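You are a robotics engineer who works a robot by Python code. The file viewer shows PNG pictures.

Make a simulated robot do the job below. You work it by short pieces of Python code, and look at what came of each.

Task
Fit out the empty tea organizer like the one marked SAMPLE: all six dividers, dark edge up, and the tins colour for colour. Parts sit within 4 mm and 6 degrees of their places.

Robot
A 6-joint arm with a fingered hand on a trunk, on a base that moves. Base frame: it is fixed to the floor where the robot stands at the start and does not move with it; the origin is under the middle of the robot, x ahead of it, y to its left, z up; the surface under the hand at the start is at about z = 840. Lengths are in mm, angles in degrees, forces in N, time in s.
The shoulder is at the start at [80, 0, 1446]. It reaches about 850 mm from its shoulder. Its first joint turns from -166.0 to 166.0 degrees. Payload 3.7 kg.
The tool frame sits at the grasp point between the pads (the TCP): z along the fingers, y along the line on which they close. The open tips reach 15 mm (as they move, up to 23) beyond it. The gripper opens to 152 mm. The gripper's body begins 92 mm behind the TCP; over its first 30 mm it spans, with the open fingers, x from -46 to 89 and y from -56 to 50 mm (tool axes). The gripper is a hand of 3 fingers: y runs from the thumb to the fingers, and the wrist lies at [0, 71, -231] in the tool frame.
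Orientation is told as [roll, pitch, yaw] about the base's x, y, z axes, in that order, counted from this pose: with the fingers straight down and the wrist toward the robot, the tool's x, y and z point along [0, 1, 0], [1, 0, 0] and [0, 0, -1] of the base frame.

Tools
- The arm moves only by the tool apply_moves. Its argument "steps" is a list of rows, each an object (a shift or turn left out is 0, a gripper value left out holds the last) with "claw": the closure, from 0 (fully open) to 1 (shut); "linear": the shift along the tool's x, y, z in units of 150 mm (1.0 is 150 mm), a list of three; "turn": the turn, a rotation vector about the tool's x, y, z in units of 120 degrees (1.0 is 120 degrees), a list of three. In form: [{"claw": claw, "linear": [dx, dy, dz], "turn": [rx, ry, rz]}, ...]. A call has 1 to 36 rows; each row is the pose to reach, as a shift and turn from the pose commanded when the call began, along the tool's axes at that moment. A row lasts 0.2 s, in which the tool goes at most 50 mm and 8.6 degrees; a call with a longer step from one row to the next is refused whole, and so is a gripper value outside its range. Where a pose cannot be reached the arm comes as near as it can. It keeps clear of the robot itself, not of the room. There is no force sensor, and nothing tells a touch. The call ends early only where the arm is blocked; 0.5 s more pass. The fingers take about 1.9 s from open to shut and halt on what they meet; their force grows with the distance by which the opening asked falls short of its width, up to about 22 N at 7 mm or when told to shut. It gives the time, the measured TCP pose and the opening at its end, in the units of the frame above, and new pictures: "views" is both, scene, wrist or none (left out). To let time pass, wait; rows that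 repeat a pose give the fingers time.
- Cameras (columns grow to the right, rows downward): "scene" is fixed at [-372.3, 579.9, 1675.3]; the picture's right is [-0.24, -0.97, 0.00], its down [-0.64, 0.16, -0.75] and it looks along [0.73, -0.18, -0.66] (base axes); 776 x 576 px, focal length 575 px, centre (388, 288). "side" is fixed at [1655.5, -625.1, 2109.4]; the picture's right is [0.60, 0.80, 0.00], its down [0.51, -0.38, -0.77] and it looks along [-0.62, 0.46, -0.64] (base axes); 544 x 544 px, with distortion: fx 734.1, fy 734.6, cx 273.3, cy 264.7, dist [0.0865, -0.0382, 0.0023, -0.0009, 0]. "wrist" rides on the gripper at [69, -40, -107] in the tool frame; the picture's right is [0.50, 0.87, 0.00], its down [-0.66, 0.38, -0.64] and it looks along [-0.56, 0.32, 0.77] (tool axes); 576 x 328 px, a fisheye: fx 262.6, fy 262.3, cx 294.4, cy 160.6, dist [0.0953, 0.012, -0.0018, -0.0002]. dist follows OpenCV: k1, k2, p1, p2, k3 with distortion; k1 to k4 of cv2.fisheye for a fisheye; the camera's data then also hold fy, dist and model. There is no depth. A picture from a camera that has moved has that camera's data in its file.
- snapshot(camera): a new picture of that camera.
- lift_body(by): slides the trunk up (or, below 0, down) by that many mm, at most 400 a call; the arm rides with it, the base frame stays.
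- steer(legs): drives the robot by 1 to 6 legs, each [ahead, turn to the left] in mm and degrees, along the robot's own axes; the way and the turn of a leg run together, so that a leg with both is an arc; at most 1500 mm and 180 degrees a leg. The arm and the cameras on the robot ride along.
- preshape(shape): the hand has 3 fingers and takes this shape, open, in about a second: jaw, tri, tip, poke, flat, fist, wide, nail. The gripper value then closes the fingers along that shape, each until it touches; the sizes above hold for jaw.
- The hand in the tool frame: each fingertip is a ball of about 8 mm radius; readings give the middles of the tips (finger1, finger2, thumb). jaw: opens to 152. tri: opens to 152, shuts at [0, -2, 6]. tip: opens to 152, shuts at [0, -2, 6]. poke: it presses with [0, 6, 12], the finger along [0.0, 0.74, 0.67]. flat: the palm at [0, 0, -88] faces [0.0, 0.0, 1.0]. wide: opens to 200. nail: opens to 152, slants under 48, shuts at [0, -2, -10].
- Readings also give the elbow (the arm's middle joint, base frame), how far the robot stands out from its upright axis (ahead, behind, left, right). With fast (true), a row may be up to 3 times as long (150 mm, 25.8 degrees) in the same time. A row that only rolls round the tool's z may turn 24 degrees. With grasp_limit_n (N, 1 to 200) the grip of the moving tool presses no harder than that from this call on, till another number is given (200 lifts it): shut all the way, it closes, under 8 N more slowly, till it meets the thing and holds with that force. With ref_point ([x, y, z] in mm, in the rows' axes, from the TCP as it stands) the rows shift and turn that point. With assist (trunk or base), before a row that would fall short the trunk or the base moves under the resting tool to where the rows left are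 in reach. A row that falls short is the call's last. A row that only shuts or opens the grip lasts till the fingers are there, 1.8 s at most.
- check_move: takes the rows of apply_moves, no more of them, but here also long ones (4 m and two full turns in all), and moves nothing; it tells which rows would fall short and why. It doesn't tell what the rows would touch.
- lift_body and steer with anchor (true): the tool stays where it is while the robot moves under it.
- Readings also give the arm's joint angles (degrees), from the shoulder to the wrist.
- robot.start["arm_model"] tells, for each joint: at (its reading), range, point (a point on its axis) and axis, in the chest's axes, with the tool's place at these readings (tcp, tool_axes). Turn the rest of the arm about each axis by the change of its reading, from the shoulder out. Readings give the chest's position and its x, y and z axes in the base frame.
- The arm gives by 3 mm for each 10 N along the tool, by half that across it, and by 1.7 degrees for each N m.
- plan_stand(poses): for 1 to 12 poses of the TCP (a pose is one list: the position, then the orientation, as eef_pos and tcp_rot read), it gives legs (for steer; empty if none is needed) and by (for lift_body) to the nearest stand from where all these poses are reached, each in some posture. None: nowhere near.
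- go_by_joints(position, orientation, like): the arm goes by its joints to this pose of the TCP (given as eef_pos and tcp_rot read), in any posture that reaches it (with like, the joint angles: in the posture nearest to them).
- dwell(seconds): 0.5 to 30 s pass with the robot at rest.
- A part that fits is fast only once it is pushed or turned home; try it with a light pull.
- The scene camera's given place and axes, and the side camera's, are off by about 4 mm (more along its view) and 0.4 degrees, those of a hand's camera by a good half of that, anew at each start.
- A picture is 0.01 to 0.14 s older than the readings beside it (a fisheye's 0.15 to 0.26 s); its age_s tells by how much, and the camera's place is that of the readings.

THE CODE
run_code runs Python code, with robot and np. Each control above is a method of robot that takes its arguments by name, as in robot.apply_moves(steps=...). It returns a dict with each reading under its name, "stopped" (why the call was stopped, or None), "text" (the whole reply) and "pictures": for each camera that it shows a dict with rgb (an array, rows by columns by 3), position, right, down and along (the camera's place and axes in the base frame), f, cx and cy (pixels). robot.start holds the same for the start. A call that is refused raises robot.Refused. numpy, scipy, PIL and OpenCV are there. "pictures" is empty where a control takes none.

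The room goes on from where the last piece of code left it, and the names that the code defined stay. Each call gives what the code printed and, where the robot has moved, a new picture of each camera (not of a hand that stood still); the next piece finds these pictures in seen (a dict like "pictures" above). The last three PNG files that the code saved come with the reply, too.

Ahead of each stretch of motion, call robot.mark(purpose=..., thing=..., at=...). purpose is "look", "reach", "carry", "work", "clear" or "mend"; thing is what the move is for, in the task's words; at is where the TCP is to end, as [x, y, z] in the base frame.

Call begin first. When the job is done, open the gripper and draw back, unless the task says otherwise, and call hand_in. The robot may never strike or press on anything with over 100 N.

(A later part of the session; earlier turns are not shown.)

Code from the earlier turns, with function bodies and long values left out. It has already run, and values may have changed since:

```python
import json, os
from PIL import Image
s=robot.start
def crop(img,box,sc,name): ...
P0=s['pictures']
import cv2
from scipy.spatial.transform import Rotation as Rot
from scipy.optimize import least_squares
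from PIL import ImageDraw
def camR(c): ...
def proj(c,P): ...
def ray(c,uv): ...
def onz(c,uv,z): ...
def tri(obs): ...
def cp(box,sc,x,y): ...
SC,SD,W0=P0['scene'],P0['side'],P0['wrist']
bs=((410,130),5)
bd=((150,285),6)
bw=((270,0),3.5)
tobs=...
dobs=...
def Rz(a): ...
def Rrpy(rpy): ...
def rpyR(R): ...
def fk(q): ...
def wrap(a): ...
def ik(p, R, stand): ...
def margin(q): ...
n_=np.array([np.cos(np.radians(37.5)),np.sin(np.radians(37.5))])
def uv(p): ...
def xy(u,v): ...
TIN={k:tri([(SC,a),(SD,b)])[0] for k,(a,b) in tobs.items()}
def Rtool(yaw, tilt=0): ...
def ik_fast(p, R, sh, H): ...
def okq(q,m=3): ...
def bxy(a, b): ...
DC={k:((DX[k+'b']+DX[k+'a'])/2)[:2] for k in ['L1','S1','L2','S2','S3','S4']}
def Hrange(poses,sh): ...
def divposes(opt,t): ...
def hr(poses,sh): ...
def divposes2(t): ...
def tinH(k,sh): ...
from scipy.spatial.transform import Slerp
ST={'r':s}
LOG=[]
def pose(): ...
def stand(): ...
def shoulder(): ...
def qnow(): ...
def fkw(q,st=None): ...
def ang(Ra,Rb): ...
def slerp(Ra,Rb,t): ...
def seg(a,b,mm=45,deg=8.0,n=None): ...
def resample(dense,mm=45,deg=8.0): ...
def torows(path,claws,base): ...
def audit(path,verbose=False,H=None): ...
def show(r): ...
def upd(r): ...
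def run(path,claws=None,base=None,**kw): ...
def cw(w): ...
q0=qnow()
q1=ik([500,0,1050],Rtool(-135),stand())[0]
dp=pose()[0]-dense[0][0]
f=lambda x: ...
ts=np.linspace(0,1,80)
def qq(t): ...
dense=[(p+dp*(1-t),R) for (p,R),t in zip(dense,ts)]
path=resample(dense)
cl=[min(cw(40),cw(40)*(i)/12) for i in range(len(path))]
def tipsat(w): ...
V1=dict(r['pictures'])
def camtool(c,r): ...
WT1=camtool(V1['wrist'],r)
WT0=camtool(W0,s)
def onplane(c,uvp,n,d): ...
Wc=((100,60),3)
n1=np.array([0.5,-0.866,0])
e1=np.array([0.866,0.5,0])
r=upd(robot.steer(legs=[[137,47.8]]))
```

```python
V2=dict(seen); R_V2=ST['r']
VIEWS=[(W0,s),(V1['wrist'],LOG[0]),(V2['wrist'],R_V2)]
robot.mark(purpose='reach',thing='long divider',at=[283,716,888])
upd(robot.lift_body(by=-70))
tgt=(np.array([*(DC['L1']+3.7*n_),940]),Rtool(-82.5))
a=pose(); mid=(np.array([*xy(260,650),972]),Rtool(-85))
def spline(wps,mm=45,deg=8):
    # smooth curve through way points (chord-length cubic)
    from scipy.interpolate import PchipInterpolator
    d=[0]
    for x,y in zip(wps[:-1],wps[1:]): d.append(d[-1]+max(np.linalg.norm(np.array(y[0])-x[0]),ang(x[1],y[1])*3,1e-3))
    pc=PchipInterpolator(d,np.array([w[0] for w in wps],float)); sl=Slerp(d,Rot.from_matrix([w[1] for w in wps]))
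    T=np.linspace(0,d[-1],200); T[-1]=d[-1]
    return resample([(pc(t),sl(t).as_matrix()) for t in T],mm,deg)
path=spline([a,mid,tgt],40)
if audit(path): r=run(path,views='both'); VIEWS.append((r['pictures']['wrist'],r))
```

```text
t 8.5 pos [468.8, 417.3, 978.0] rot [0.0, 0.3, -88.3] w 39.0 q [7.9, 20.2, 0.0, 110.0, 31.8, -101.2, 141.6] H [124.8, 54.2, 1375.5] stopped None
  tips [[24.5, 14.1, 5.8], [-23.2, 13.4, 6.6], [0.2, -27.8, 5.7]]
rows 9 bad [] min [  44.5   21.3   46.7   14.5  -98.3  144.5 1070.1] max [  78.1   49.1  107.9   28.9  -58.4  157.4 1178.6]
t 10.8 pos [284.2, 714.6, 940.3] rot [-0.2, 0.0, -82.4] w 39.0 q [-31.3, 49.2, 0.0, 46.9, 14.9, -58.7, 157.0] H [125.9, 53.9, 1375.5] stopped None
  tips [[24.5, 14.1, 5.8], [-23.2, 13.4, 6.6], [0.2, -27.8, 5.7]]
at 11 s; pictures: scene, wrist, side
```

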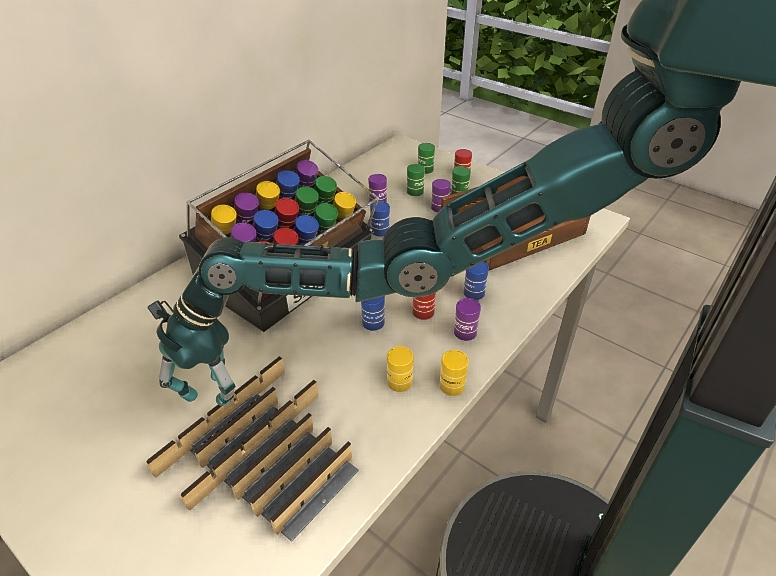

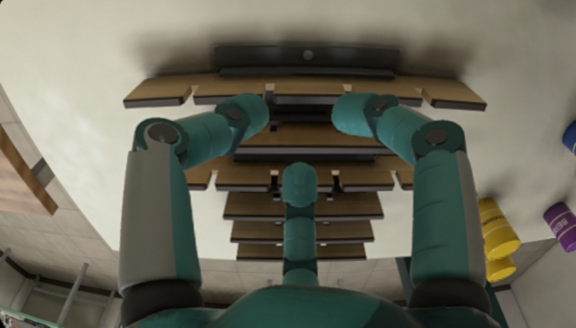

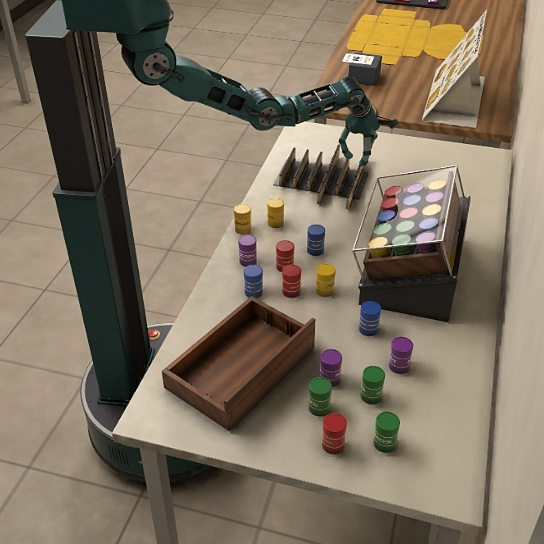

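```python
V3=dict(seen); R_V3=ST['r']
crop(V3['wrist']['rgb'],(110,35,310,135),6,'a.png')
crop(V3['wrist']['rgb'],(300,35,500,135),6,'b.png')
crop(V3['wrist']['rgb'],(180,130,420,280),5,'c.png')
for w,rr in VIEWS:
    t=camtool(w,rr); print(t['position'],np.round(np.degrees(Rot.from_matrix(camR(t)@camR(WT0).T).as_rotvec()),2).tolist())
print(np.abs(V3['wrist']['position']-VIEWS[-1][0]['position']).max())
```

```text
[  68.1  -40.6 -105.4] [0.0, 0.0, 0.0]
[  68.8  -40.3 -106.4] [0.11, 0.21, 0.08]
[  69.   -39.9 -106.6] [0.15, 0.1, -0.11]
[  69.   -38.  -107.2] [0.11, 0.05, 0.01]
0.0
at 11 s; pictures: a.png, b.png, c.png
```

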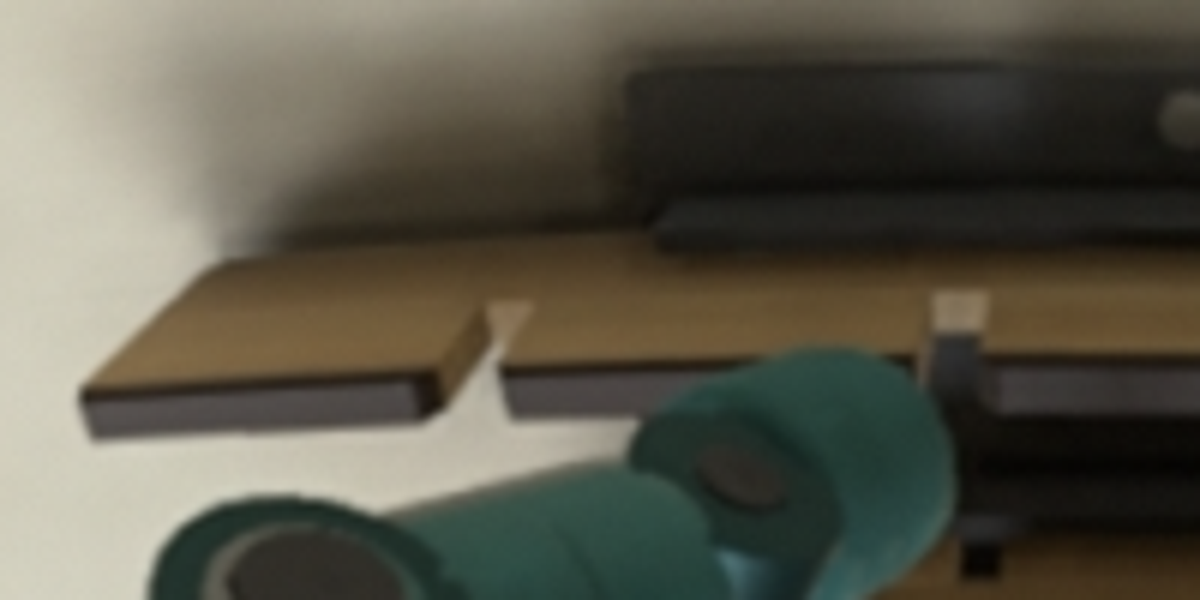

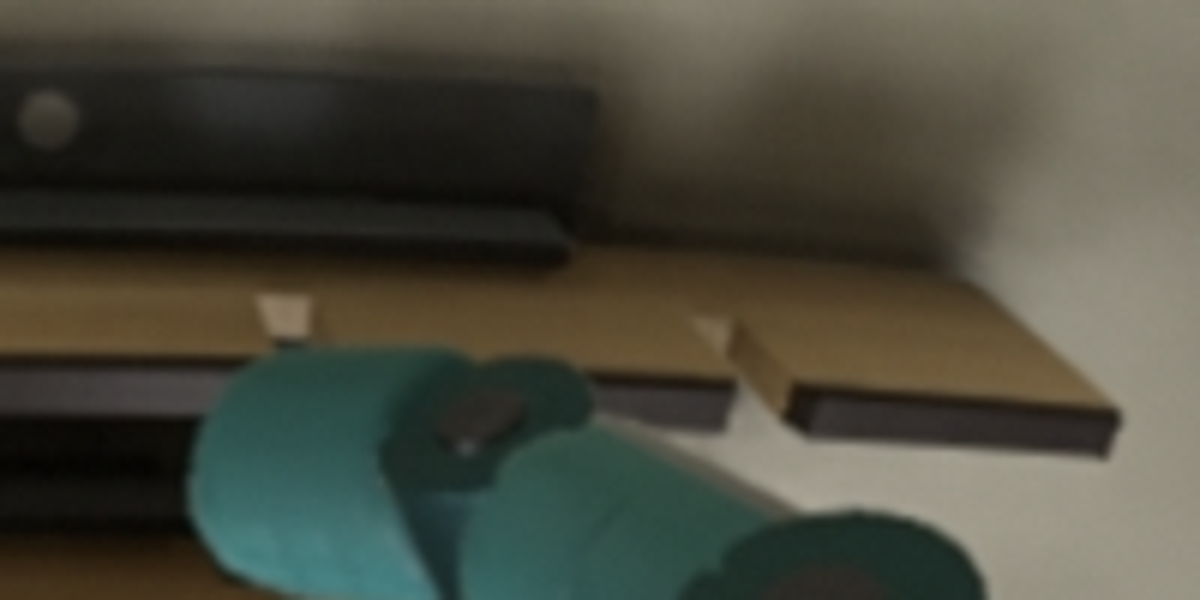

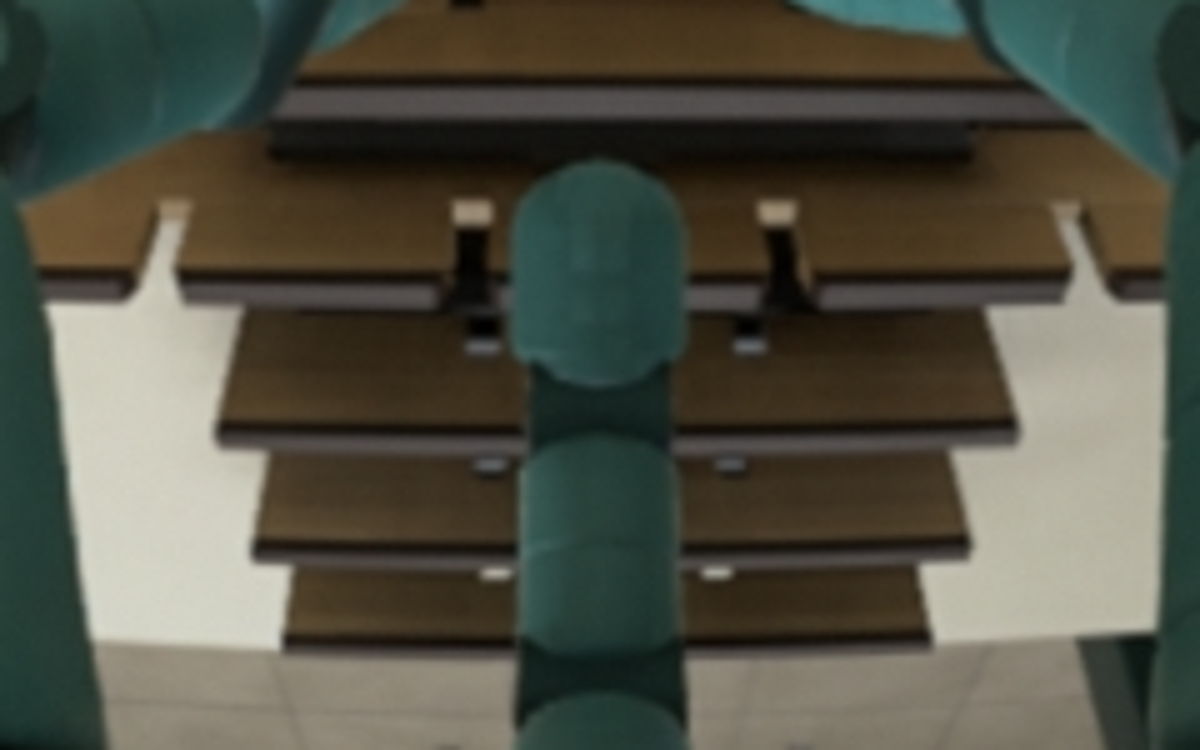

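```python
crop(V2['wrist']['rgb'],(220,0,576,220),3.4,'a.png')
crop(V1['wrist']['rgb'],(0,0,240,290),4,'b.png')
crop(V2['wrist']['rgb'],(0,20,180,210),6,'c.png')
```

```text
at 11 s; pictures: a.png, b.png, c.png
```

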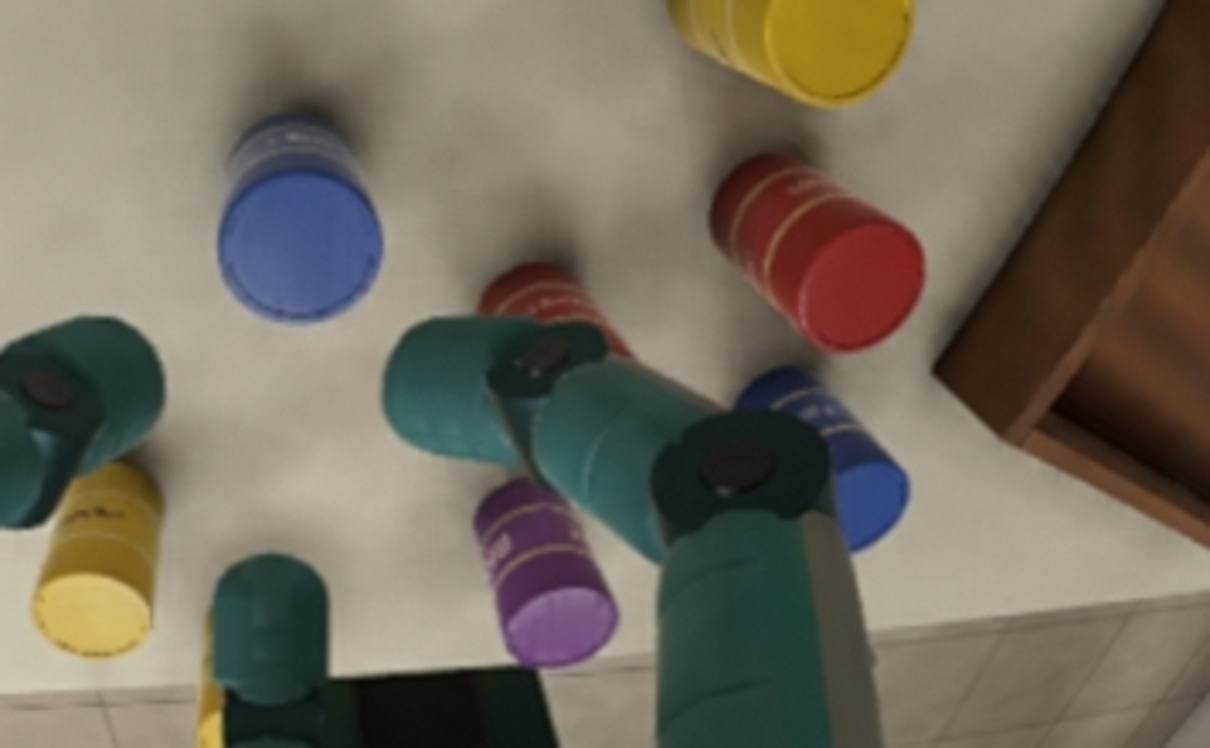

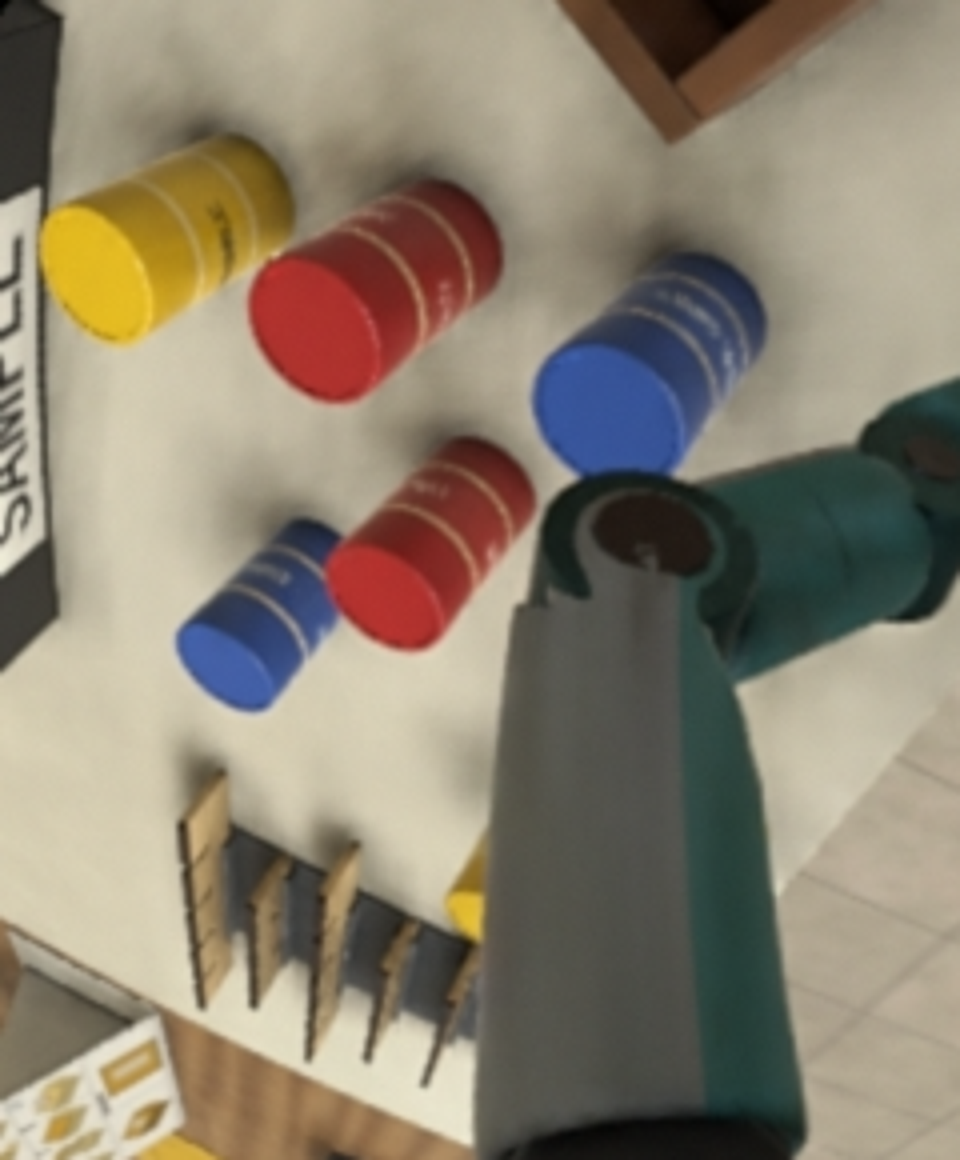

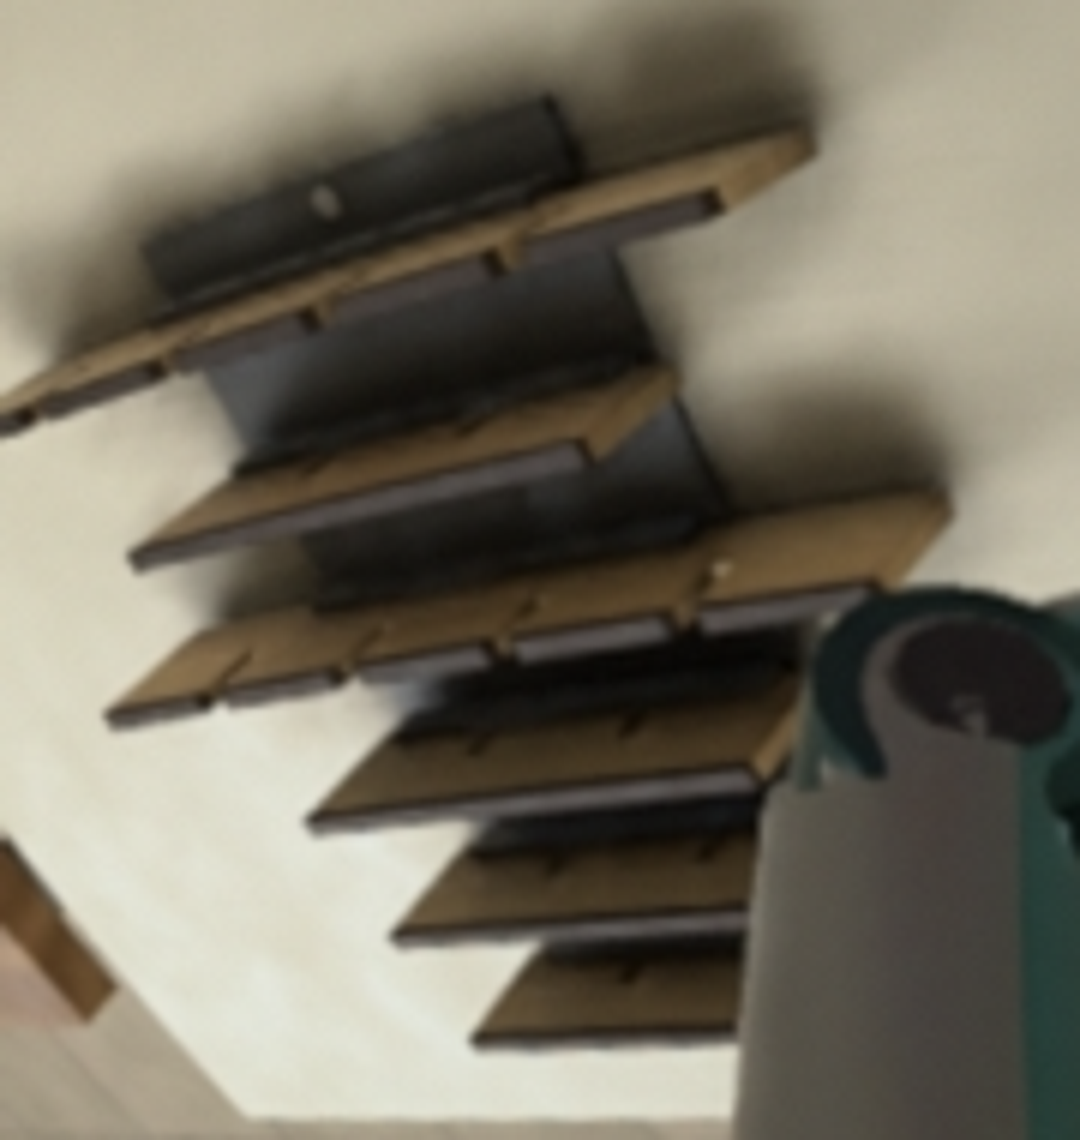

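```python
def adj(c,x):
    # x: dpos (cam axes, mm), drot (cam axes, deg)
    R=camR(c); d=dict(c); d['position']=c['position']+R.T@x[:3]
    R2=Rot.from_rotvec(np.radians(x[3:])).as_matrix()@R
    d['right'],d['down'],d['along']=R2; return d
WNOM=dict(WT1); WNOM['position']=np.array([69.,-40,-107]); 
WNOM['right']=np.array([.5,.8660,0]); WNOM['along']=np.array([-0.5567,0.3214,0.7660]); WNOM['down']=np.cross(WNOM['along'],WNOM['right'])
def camfromtool(ct,p,R):
    d=dict(ct); d['position']=p+R@ct['position']
    for k in ('right','down','along'): d[k]=R@ct[k]
    return d
def wcam_avg(w,rr):
    c=camfromtool(WNOM,np.array(rr['eef_pos']),Rrpy(rr['tcp_rot'])); d=dict(w)
    d['position']=(c['position']+w['position'])/2
    for k in ('right','down','along'): d[k]=(c[k]+w[k])/2
    return d
OBS=[]  # (cam, point, uv, sigma)
for k,(a,b) in tobs.items(): OBS+=[('sc',k,a,.3),('sd',k,b,.3)]
for k,(a,b) in dobs.items():
    OBS.append(('sc',k,a,.4))
    if k!='L1b': OBS.append(('sd',k,b,.5))
for n,a,b in [('FLt',(402,605),(608,70)),('FRt',(904,428),(74,515)),('BLs',(160,340),(993,205)),('BLb',(147,495),(984,378)),('FRb',(880,517),(86,615))]:
    OBS+=[('sc',n,cp(*bs,*a),1.0 if n=='FLt' else .5),('sd',n,cp(*bd,*b),.5)]
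OBS+=[('sd','BRb',cp(*bd,478,876),.5),('sc','FLb',cp(*bs,400,700),.7)]
a2=((220,0),3.4); b1=((0,0),4); c2=((0,20),6); a3=((110,35),6); b3=((300,35),6); c3=((180,130),5)
for k,p in {'B1':(301,246),'R2':(862,286),'P1':(560,626),'Y2':(93,614),'FLb':(934,372),'FLt':(1006,439)}.items(): OBS.append((2,k,cp(*a2,*p),.6))
for k,p in {'Y3':(97,273),'R2':(317,330),'B2':(610,414),'R1':(385,594),'B1':(228,665),'FLt':(673,142),'FLi':(677,80)}.items(): OBS.append((1,k,cp(*b1,*p),.6))
for k,p in {'L1b':(712,206),'S1a':(136,564),'S1b':(584,455),'L2a':(110,722),'S2a':(312,826),'S2b':(752,782),'S3a':(396,940),'S4a':(476,1043)}.items(): OBS.append((2,k,cp(*c2,*p),.7))
OBS+=[(3,'L1a',cp(*a3,88,419),.5),(3,'L1b',cp(*b3,1114,437),.5),(0,'FLi',cp(*bw,701,8),.7),(0,'FRi',cp(*bw,158,928),1.2)]
for k,p in {'S2a':(218,440),'S2b':(1018,436),'S3a':(254,556),'S3b':(970,553),'S4a':(284,648),'S4b':(932,643)}.items(): OBS.append((3,k,cp(*c3,*p),.6))
OBS+=[('sd','FRi',cp(*bd,118,512),.6),('sd','FLi',cp(*bd,612,96),.6)]
TN=list(TIN); DN=['L1','S1','L2','S2','S3','S4']
def unpack(x):
    m={}; i=0
    def t(n):
        nonlocal i; v=x[i:i+n]; i+=n; return v
    m['sc']=t(6); m['sd']=t(6); m['w']=t(6); m['wv']=t(6*len(VIEWS)).reshape(-1,6)
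    m['tin']=t(30).reshape(-1,2); m['zt'],m['zd'],m['z0'],m['LL'],m['LS']=t(5); m['div']=t(18).reshape(-1,3); m['box']=t(8)
    return m
def points(m):
    P={k:np.array([*m['tin'][i],m['zt']]) for i,k in enumerate(TN)}
    for i,k in enumerate(DN):
        x,y,a=m['div'][i]; L=m['LL'] if k[0]=='L' else m['LS']; d=np.array([np.cos(np.radians(a)),np.sin(np.radians(a))])*L/2
        P[k+'a']=np.array([x-d[0],y-d[1],m['zd']]); P[k+'b']=np.array([x+d[0],y+d[1],m['zd']])
    x,y,a,hl,hw,zw,zs,t=m['box']; Rb=Rz(a)
    def B(a,b,z): return Rb@np.array([a,b,0])+np.array([x,y,z])
    P.update(FLt=B(-hw,hl,zw),FRt=B(-hw,-hl,zw),BLs=B(hw,hl,zs),BLb=B(hw,hl,m['z0']),FRb=B(-hw,-hl,m['z0']),BRb=B(hw,-hl,m['z0']),FLb=B(-hw,hl,m['z0']),FLi=B(-hw+t,hl-t,zw),FRi=B(-hw+t,-hl+t,zw))
    return P
def cams(m):
    C={'sc':adj(SC,m['sc']),'sd':adj(SD,m['sd'])}
    for i,(w,rr) in enumerate(VIEWS): C[i]=adj(adj(wcam_avg(w,rr),m['wv'][i]),m['w'])
    return C
def res(x,show_=False):
    m=unpack(x); P=points(m); C=cams(m); r=[]
    for c,k,p,sg in OBS:
        e=proj(C[c],P[k])[0]-p; r+=list(e/sg)
        if show_ and np.abs(e/sg).max()>2: print(c,k,e)
    ct=adj(WNOM,m['w'])
    pr=proj(ct,[[24.2,14,6],[-24.2,14,6],[0,-28,6],[-73,42,6]]); ob=np.array([[351.8,113.8],[299.8,180.2],[247.8,112.8],[298.5,232]])
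    r+=list(((pr-ob)/np.array([[2,2.5],[.7,2.5],[2,2.5],[.8,4]])).ravel())
    if show_: print(pr-ob)
    r+=list(m['sc']/np.array([3,3,6,.3,.3,.3]))+list(m['sd']/np.array([3,3,6,.3,.3,.3]))+list(m['w']/np.array([1.8,1.8,3,.18,.18,.18]))+list((m['wv']/np.array([.6,.6,.6,.1,.1,.1])).ravel())
    return np.array(r)
x0=np.concatenate([np.zeros(18+6*len(VIEWS)),np.array([TIN[k][:2] for k in TN]).ravel(),[916,891,843,280,167],np.array([[*DC[k],-52.5] for k in DN]).ravel(),[686,3,15,150,95,900,936,9]])
o=least_squares(res,x0,loss='soft_l1'); M=unpack(o.x); res(o.x,True)
sd_=unpack(np.sqrt(np.diag(np.linalg.inv(o.jac.T@o.jac))))
np.set_printoptions(precision=2)
for k in M: print(k,M[k], '' if k in('tin','wv','div') else sd_[k])
print(o.cost,len(o.fun))
```

```text
sc FLb [-4.2  1.7]
1 FLi [ 0.4 -1.5]
2 S2b [ 0.5 -1.4]
0 FRi [-2.8  6.2]
[[-4.7  4.2]
 [-0.4 -3.2]
 [ 5.3  5. ]
 [-0.2 -1.7]]
sc [ 0.95 -0.88  7.39 -0.13 -0.04 -0.17] [2.12 2.03 2.35 0.08 0.1  0.12]
sd [ 0.33  4.4  -0.83  0.19  0.04 -0.07] [2.56 3.36 4.2  0.09 0.08 0.14]
w [-2.56 -0.19 -4.72  0.    0.12  0.02] [0.56 1.17 1.87 0.13 0.13 0.1 ]
wv [[ 0.06 -0.05 -1.65  0.   -0.   -0.02]
 [ 0.15  0.36 -0.55  0.05  0.04  0.11]
 [ 0.45 -0.19  0.22 -0.   -0.1   0.03]
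 [-0.22 -0.42  0.64 -0.08  0.02 -0.11]] 
tin [[ 267.81  298.8 ]
 [ 299.99  390.25]
 [ 391.81  228.53]
 [ 465.09  402.5 ]
 [ 470.28  293.94]
 [ 501.9   168.62]
 [ 558.6   246.44]
 [ 607.54  317.94]
 [ 777.83  313.14]
 [ 906.94  289.24]
 [ 841.35  138.  ]
 [ 934.01  178.58]
 [ 890.74   66.43]
 [1042.5   116.06]
 [ 982.3    28.05]] 
zt 911.8462769074944 1.9552655546287148
zd 885.8057850709881 2.092476481508045
z0 841.992509627666 2.0778190911040513
LL 280.2212796222961 0.8783604144583136
LS 166.3583241533274 0.5271841583768859
div [[288.65 708.63 -52.8 ]
 [253.09 681.6  -52.72]
 [218.31 655.64 -52.8 ]
 [183.24 628.81 -52.46]
 [148.43 602.49 -52.64]
 [113.25 575.74 -52.66]] 
box [694.64  -3.46  15.19 152.23  95.97 896.49 933.32  11.7 ] [1.18 1.17 0.2  0.57 0.46 2.   2.32 0.75]
53.618628610214536 246
at 11 s; pictures: none, as the robot has not moved
```

```python
CM=cams(M)
def tipsw(rr): 
    p=np.array(rr['eef_pos']); R=Rrpy(rr['tcp_rot']); return [p+R@np.array(t) for t in rr['fingertips']]
def tile(img,c,pts,half=22,sc=9,rad=8):
    u=proj(c,pts); cx,cy=np.round(u.mean(0)).astype(int); box=(cx-half,cy-half,cx+half,cy+half)
    im=Image.fromarray(img).crop(box).resize((2*half*sc,)*2,Image.BICUBIC); d=ImageDraw.Draw(im)
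    for P,q in zip(pts,u):
        r_=rad*c['f']/np.linalg.norm(P-c['position'])*sc; x=(q[0]-box[0]+.5)*sc; y=(q[1]-box[1]+.5)*sc
        d.ellipse([x-r_,y-r_,x+r_,y+r_],outline=(255,255,0))
    return im
def mosaic(ims,nc,name):
    w=max(i.width for i in ims); h=max(i.height for i in ims); out=Image.new('RGB',(w*nc,h*((len(ims)+nc-1)//nc)))
    for k,i in enumerate(ims): out.paste(i,(w*(k%nc),h*(k//nc)))
    out.save(name)
ims=[]
for cam,key in (('scene','sc'),('side','sd')):
    for V,rr in ((V1,LOG[0]),(V2,R_V2),(V3,R_V3)): ims.append(tile(V[cam]['rgb'],CM[key],tipsw(rr),25,8))
mosaic(ims,3,'a.png')
ims=[]
for cam,key in (('scene','sc'),('side','sd')):
    for t in tipsw(s): ims.append(tile(P0[cam]['rgb'],CM[key],[t],12,14))
mosaic(ims,3,'b.png')
```

```text
at 11 s; pictures: a.png, b.png
```

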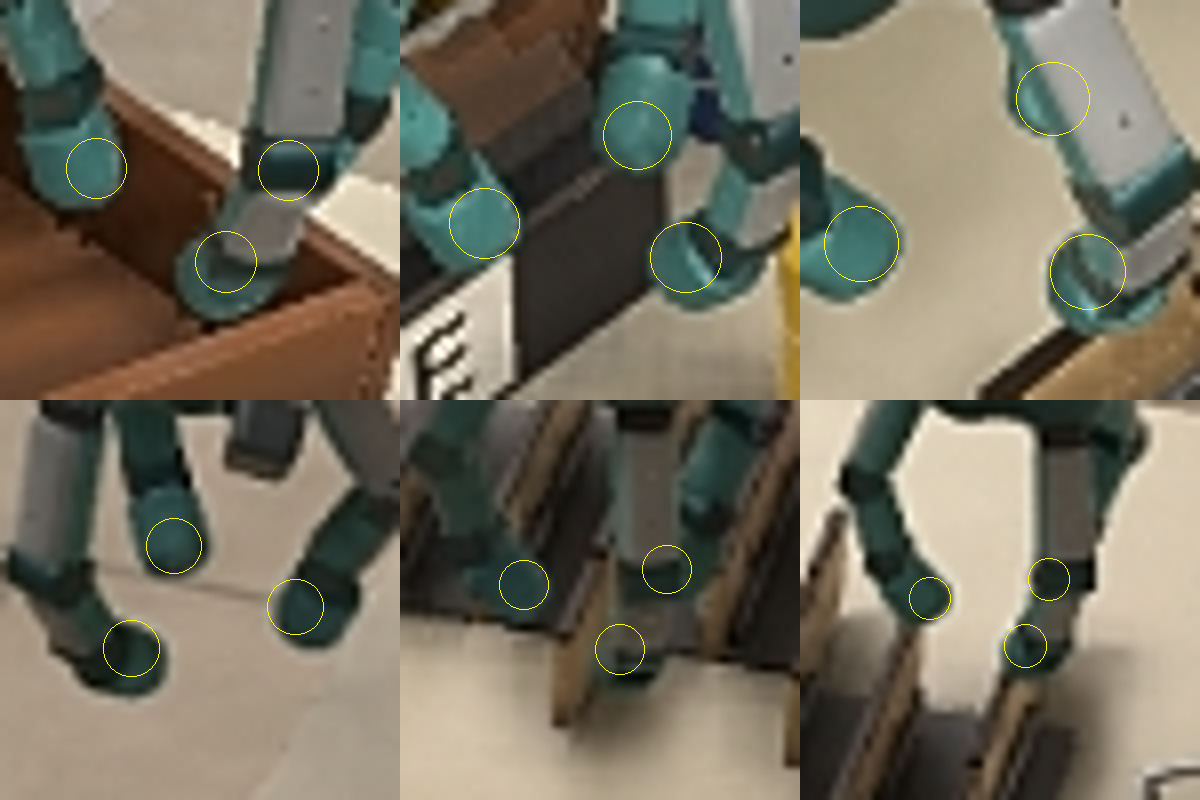

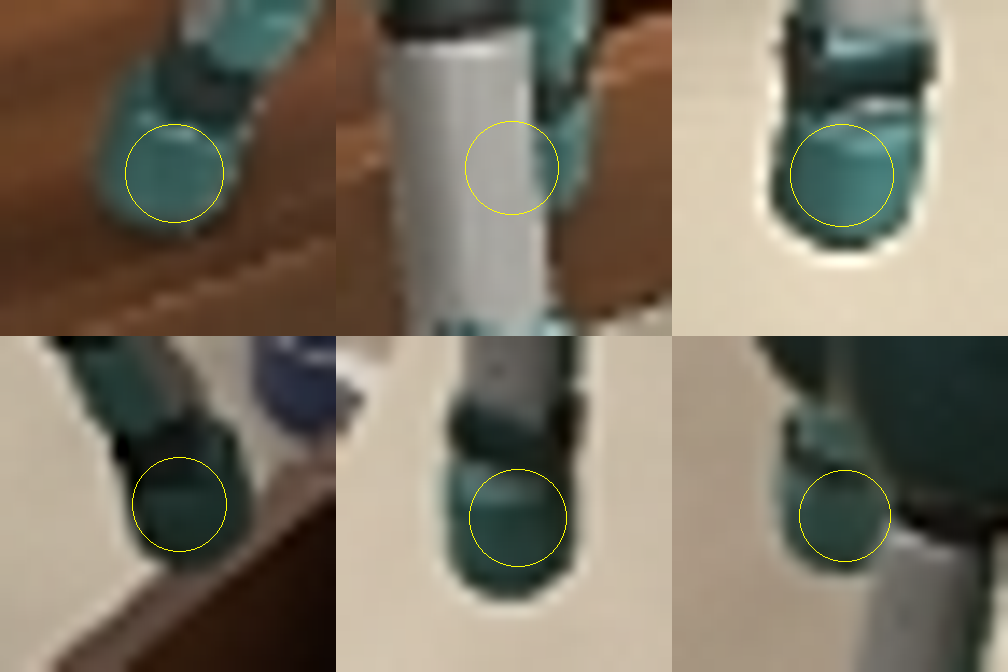

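```python
WM=adj(WNOM,M['w']); SCc,SDc=CM['sc'],CM['sd']
def tcp_from_cam(c,ct=None):
    ct=ct or WM; R=camR(c).T@camR(ct); return c['position']-R@ct['position'],R
def wcam(w,rr): return adj(wcam_avg(w,rr),M['w'])
b=tcp_from_cam(CM[3]); print(b[0],rpyR(b[1]))
def dirv(a): return np.array([np.cos(np.radians(a)),np.sin(np.radians(a))])
x,y,a=M['div'][0]; nrm=dirv(a+90)
tg=(np.array([*(np.array([x,y])+5.5*nrm),883]),Rtool(a+90-120))
path=seg(b,(tg[0]+[0,0,32],tg[1]),n=2)+seg((tg[0]+[0,0,32],tg[1]),tg,n=3)
print(tg[0]); audit(path)
robot.mark(purpose='reach',thing='long divider',at=tg[0].tolist())
r=run(path,cw(24),base=b,views='both')
crop(r['pictures']['wrist']['rgb'],(40,60,560,260),2.3,'a.png')
```

```text
[284.18 713.79 939.57] [ -0.11  -0.02 -82.5 ]
[293.03 711.95 883.  ]
rows 5 bad [] min [  77.12   48.87   26.69   15.25  -56.08  150.18 1177.37] max [  77.56   52.66   44.51   18.98  -42.71  155.98 1196.32]
t 12.3 pos [292.4, 715.2, 883.4] rot [-0.1, 0.2, -82.8] w 24.3 q [-30.5, 54.5, 0.0, 22.9, 19.9, -40.8, 149.2] H [125.4, 53.5, 1375.9] stopped None
  tips [[18.2, 10.2, 5.6], [-17.0, 9.7, 6.1], [0.4, -19.1, 5.9]]
at 12 s; pictures: scene, wrist, side, a.png
```

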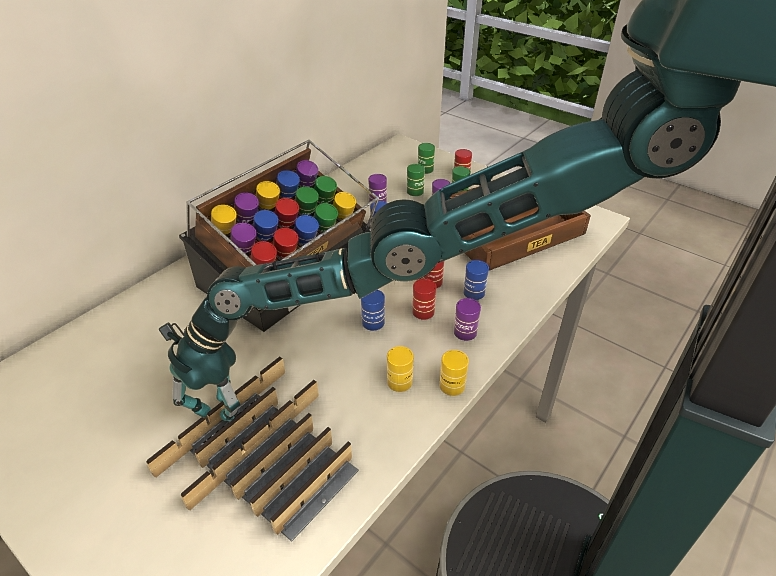

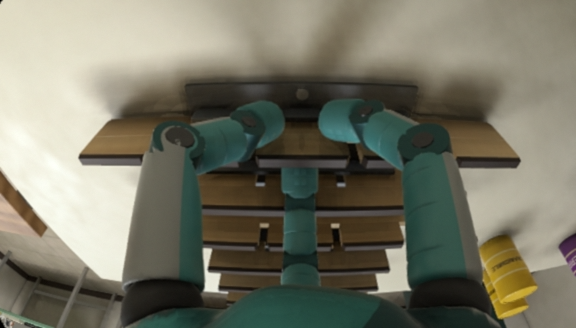

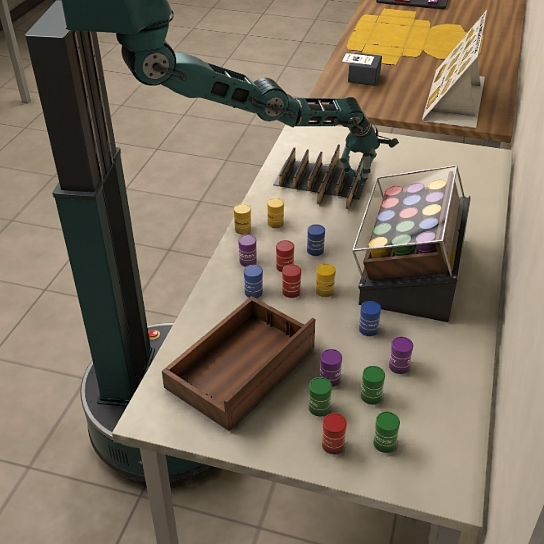

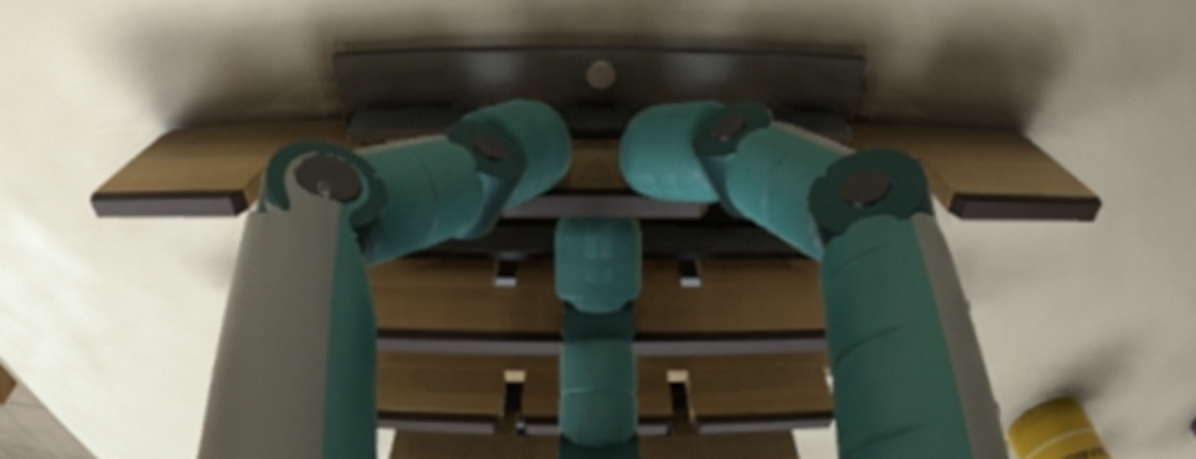

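```python
V4=dict(r['pictures']); R_V4=r
ims=[Image.fromarray(V4['wrist']['rgb']).crop(b).resize((600,500),Image.BICUBIC) for b in [(72,120,132,170),(466,120,526,170)]]
ims=[Image.fromarray(V4['wrist']['rgb']).crop(b).resize((600,600),Image.BICUBIC) for b in [(72,110,132,170),(466,110,526,170)]]
mosaic(ims,2,'a.png')
t=camtool(V4['wrist'],r); print(t['position']); print(tcp_from_cam(V4['wrist'],WNOM)[0], fkw(qnow())[0])
for w,rr in VIEWS:
    ST_=ST['r']; ST['r']=rr; print(rr['eef_pos'],tcp_from_cam(w,WNOM)[0],fkw(qnow())[0]); ST['r']=ST_
```

```text
[  67.65  -38.67 -106.08]
[290.86 713.37 882.85] [292.06 714.51 884.59]
[538.5, -0.1, 923.3] [537.96  -0.77 921.6 ] [538.79   0.   923.23]
[500.0, -1.8, 1048.2] [ 500.1    -1.16 1047.62] [ 501.01   -0.88 1047.9 ]
[468.6, 416.8, 1048.2] [ 468.47  416.72 1047.88] [ 468.02  416.11 1048.09]
[284.2, 714.6, 940.3] [284.41 712.51 940.58] [283.98 715.28 941.49]
at 12 s; pictures: a.png
```

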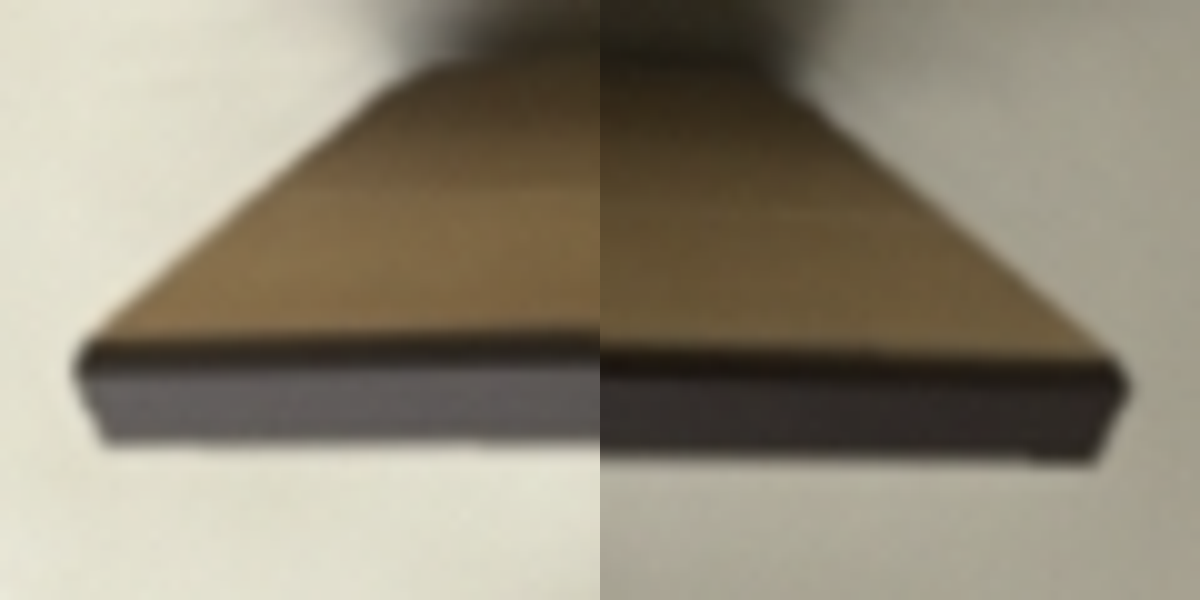

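```python
RH=np.array([[.5,.8660254,0],[-.8660254,.5,0],[0,0,1]]).T   # hand frame axes in tool axes: X along plate, Y to lone finger, Z down
def camH(ct):
    d=dict(ct); d['position']=RH.T@ct['position']
    for k in ('right','down','along'): d[k]=RH.T@ct[k]
    return d
WH=camH(WM); print(WH['position'])
def fit_top(pts,L=280.2,zfix=None):
    # pts: left near, left far, right near, right far
    def f(x):
        R=Rot.from_euler('yz',x[3:5],degrees=True).as_matrix(); t=x[5]/2
        P=np.array([[-L/2,-t,0],[-L/2,t,0],[L/2,-t,0],[L/2,t,0]])@R.T+x[:3]
        return (proj(WH,P)-np.array(pts)).ravel()
    o=least_squares(f,[0,4,-3,0,0,6]); return o.x,o.fun
Lc=((72,110),10); Rc=((466,110),10)
print(fit_top([cp(*Lc,72,372),cp(*Lc,104,446),cp(*Rc,533,390),cp(*Rc,497,467)]))
print(fit_top([cp(*a3,82,399),cp(*a3,93,439),cp(*b3,1123,416),cp(*b3,1107,458)]))
print([RH.T@np.array(t) for t in r['fingertips']])
```

```text
[  -2.7   -82.94 -110.49]
(array([-3.76,  3.06,  1.2 ,  1.52, -0.89,  5.85]), array([-0.42,  0.2 ,  0.42, -0.21,  0.28,  0.19, -0.28, -0.2 ]))
(array([ 1.98, -0.63, 53.77,  2.38, -0.92,  5.94]), array([-0.37,  0.05,  0.38, -0.06,  0.04,  0.11, -0.04, -0.1 ]))
[array([ 17.93, -10.66,   5.6 ]), array([-0.1 , 19.57,  6.1 ]), array([-16.34,  -9.9 ,   5.9 ])]
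at 12 s; pictures: none, as the robot has not moved
```

```python
print(sorted(os.listdir('pics')))
sn=robot.snapshot(camera='wrist'); print({k:v for k,v in sn.items() if k!='pictures'}); print(sn['pictures']['wrist']['position'],V4['wrist']['position'],seen['wrist']['position'])
V4=dict(seen)
ims=[Image.fromarray(V4['wrist']['rgb']).crop(b).resize((600,600),Image.BICUBIC) for b in [(72,110,132,170),(466,110,526,170)]]
mosaic(ims,2,'a.png')
for f in sorted(os.listdir('pics')):
    if f.endswith('wrist.json'): print(f,json.load(open('pics/'+f))['position'],json.load(open('pics/'+f)).get('age_s'))
```

```text
['000_scene.json', '000_scene.png', '000_side.json', '000_side.png', '000_wrist.json', '000_wrist.png', '001_scene.json', '001_scene.png', '001_side.json', '001_side.png', '001_wrist.json', '001_wrist.png', '004_scene.json', '004_scene.png', '004_side.json', '004_side.png', '004_wrist.json', '004_wrist.png', '006_scene.json', '006_scene.png', '006_side.json', '006_side.png', '006_wrist.json', '006_wrist.png', '007_scene.json', '007_scene.png', '007_wrist.json', '007_wrist.png', '008_side.json', '008_side.png', '009_scene.json', '009_scene.png', '009_side.json', '009_side.png', '009_wrist.json', '009_wrist.png', '010_scene.json', '010_scene.png', '011_scene.json', '011_scene.png', '011_side.json', '011_side.png', '011_wrist.json', '011_wrist.png', '013_scene.json', '013_scene.png', '013_wrist.json', '013_wrist.png', '014_scene.json', '014_scene.png', '014_side.json', '014_side.png', '014_wrist.json', '014_wrist.png', '015_scene.json', '015_scene.png', '015_wrist.json', '015_wrist.png', '016_scene.json', '016_scene.png', '016_side.json', '016_side.png', '016_wrist.json', '016_wrist.png']
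{'stopped': None, 'text': 'taken', 'taken': ''}
[354.8 761.4 989.7] [354.9 761.7 989.5] [354.8 761.4 989.7]
000_wrist.json [497.9, 68.2, 1028.6] 0.222
001_wrist.json [497.9, 68.2, 1028.6] 0.222
004_wrist.json [497.9, 68.2, 1028.6] 0.222
006_wrist.json [497.9, 68.2, 1028.6] 0.222
007_wrist.json [577.0, -22.4, 1154.6] 0.206
009_wrist.json [577.0, -22.4, 1154.6] 0.206
011_wrist.json [536.4, 458.2, 1155.0] 0.236
013_wrist.json [347.9, 761.4, 1047.3] 0.233
014_wrist.json [347.9, 761.4, 1047.3] 0.233
015_wrist.json [354.9, 761.7, 989.5] 0.216
016_wrist.json [354.8, 761.4, 989.7] 0.216
017_wrist.json [354.8, 761.4, 989.7] 0.216
at 12 s; pictures: a.png
```

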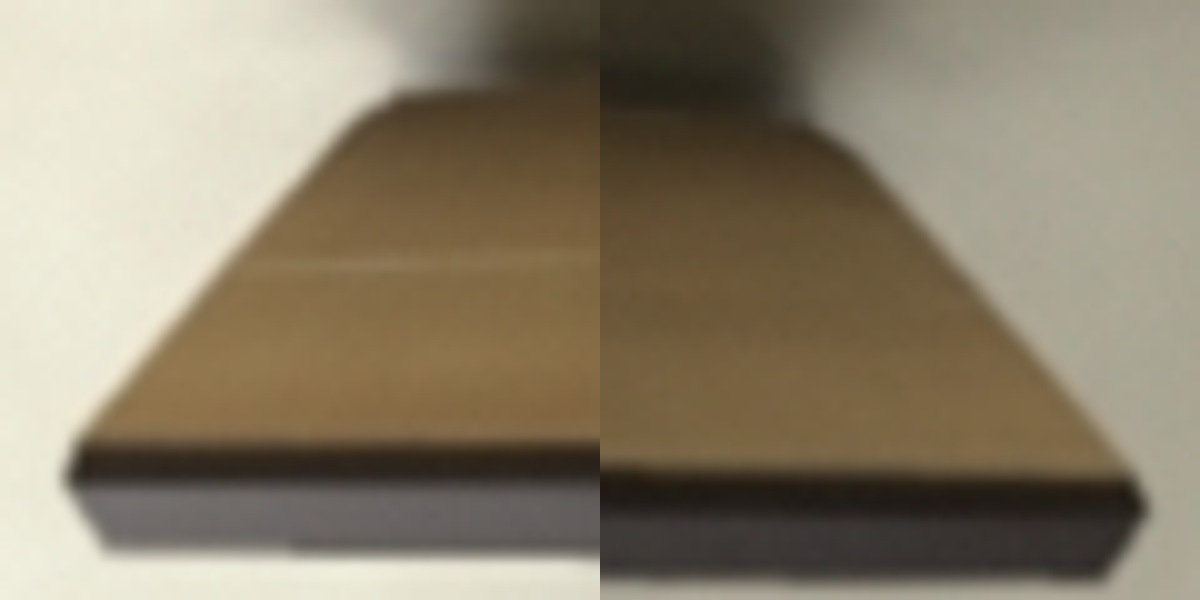

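```python
def load(n): return np.array(Image.open(f'pics/{n}.png').convert('RGB'))
i7,i9=load('007_wrist'),load('009_wrist')
g7,g9=[cv2.cvtColor(i,cv2.COLOR_RGB2GRAY) for i in (i7,i9)]
for j,(c,k,p,sg) in enumerate(OBS):
    if c==1:
        q,st,_=cv2.calcOpticalFlowPyrLK(g7,g9,np.float32([[p]]),None,winSize=(31,31),maxLevel=2); print(k,q[0,0]-p); OBS[j]=(c,k,q[0,0].astype(float),sg)
VIEWS.append((V4['wrist'],R_V4))
p4=[cp(*Lc,64,481),cp(*Lc,106,554),cp(*Rc,550,511),cp(*Rc,506,583)]
OBS+=[(4,'L1a',(p4[0]+p4[1])/2,.4),(4,'L1b',(p4[2]+p4[3])/2,.4)]
OBS=[o_ for o_ in OBS if (o_[0],o_[1]) not in (('sc','FLb'),(0,'FRi'))]
x0=np.concatenate([o.x[:18+24],np.zeros(6),o.x[18+24:]]) if len(o.x)<len(x0)+6 else o.x
o=least_squares(res,x0,loss='soft_l1'); M=unpack(o.x); res(o.x,True)
sd_=unpack(np.sqrt(np.diag(np.linalg.inv(o.jac.T@o.jac))))
for k in M: 
    if k!='tin': print(k,M[k], '' if k in('tin','wv','div') else sd_[k])
CM=cams(M); WM=adj(WNOM,M['w']); SCc,SDc=CM['sc'],CM['sd']; WH=camH(WM)
print(fit_top(p4,M['LL']))
b=tcp_from_cam(CM[4]); print(b[0],rpyR(b[1])); PP=points(M)
for k in ('L1a','L1b'): print(RH.T@b[1].T@(PP[k]-b[0]))
```

```text
Y3 [-0.    0.01]
R2 [0. 0.]
B2 [0.   0.01]
R1 [-0.  0.]
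B1 [-0.  0.]
FLt [0.01 0.01]
FLi [0. 0.]
sc FLt [-2.05  1.48]
2 S2b [ 0.43 -1.44]
[[-4.98  4.42]
 [-0.71 -3.04]
 [ 5.05  5.08]
 [-0.54 -1.63]]
sc [ 0.92 -0.69  5.34 -0.13 -0.07 -0.15] [2.11 2.01 2.44 0.08 0.1  0.11]
sd [-0.03  4.3  -3.81  0.19  0.05 -0.1 ] [2.53 3.31 4.49 0.09 0.08 0.13]
w [-2.47 -0.35 -4.71  0.03  0.09  0.09] [0.59 1.18 1.82 0.13 0.12 0.1 ]
wv [[ 0.28 -0.43 -0.76 -0.04 -0.03  0.  ]
 [ 0.25  0.37 -0.47  0.06  0.03  0.1 ]
 [ 0.4   0.24  0.15  0.05 -0.07 -0.01]
 [-0.8   0.08  0.85 -0.03  0.09 -0.17]
 [ 0.61 -1.77 -0.14 -0.04 -0.07  0.06]] 
zt 912.0282353050876 1.9439173474657199
zd 886.0130288453552 2.0473037925159483
z0 841.9396580291701 2.076306193799776
LL 280.398461440557 0.8663190598825649
LS 166.5727834090923 0.5272265399622283
div [[287.54 708.57 -52.93]
 [252.11 681.54 -52.7 ]
 [217.25 655.59 -52.8 ]
 [182.17 628.73 -52.45]
 [147.31 602.38 -52.63]
 [112.08 575.6  -52.65]] 
box [694.33  -4.5   15.12 152.64  96.   897.   933.53  11.35] [1.22 1.09 0.2  0.58 0.46 2.01 2.3  0.74]
(array([ 0.66,  8.21, -3.89,  0.36,  0.09,  6.06]), array([-0.05,  0.02,  0.05, -0.02,  0.03,  0.03, -0.03, -0.03]))
[293.24 714.47 882.13] [ -0.16   0.12 -82.73]
[-138.97    7.64   -3.42]
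[141.43   8.6   -4.34]
at 12 s; pictures: none, as the robot has not moved
```

```python
def hshift(base,d,rot=(0,0,0)):
    p,R=base; Rh=R@RH
    return (p+Rh@np.array(d,float), Rh@Rot.from_rotvec(np.radians(rot)).as_matrix()@RH.T)
b=pose(); t=hshift(b,[0.5,3.3,0])
robot.mark(purpose='reach',thing='long divider',at=t[0].tolist())
r=run([t,t,t],[cw(24),1,1],base=b)
print([RH.T@np.array(t) for t in r['fingertips']])
```

```text
t 14.0 pos [290.4, 713.5, 883.2] rot [-0.1, 0.1, -82.8] w 2.0 q [-30.6, 52.6, 0.0, 26.9, 19.0, -42.9, 150.5] H [125.5, 53.3, 1375.9] stopped None
  tips [[5.3, 3.6, 5.5], [-12.1, 7.0, 7.2], [0.4, -7.4, 5.9]]
[array([ 5.77, -2.79,  5.5 ]), array([ 0.01, 13.98,  7.2 ]), array([-6.21, -4.05,  5.9 ])]
at 14 s; pictures: scene, wrist, side
```

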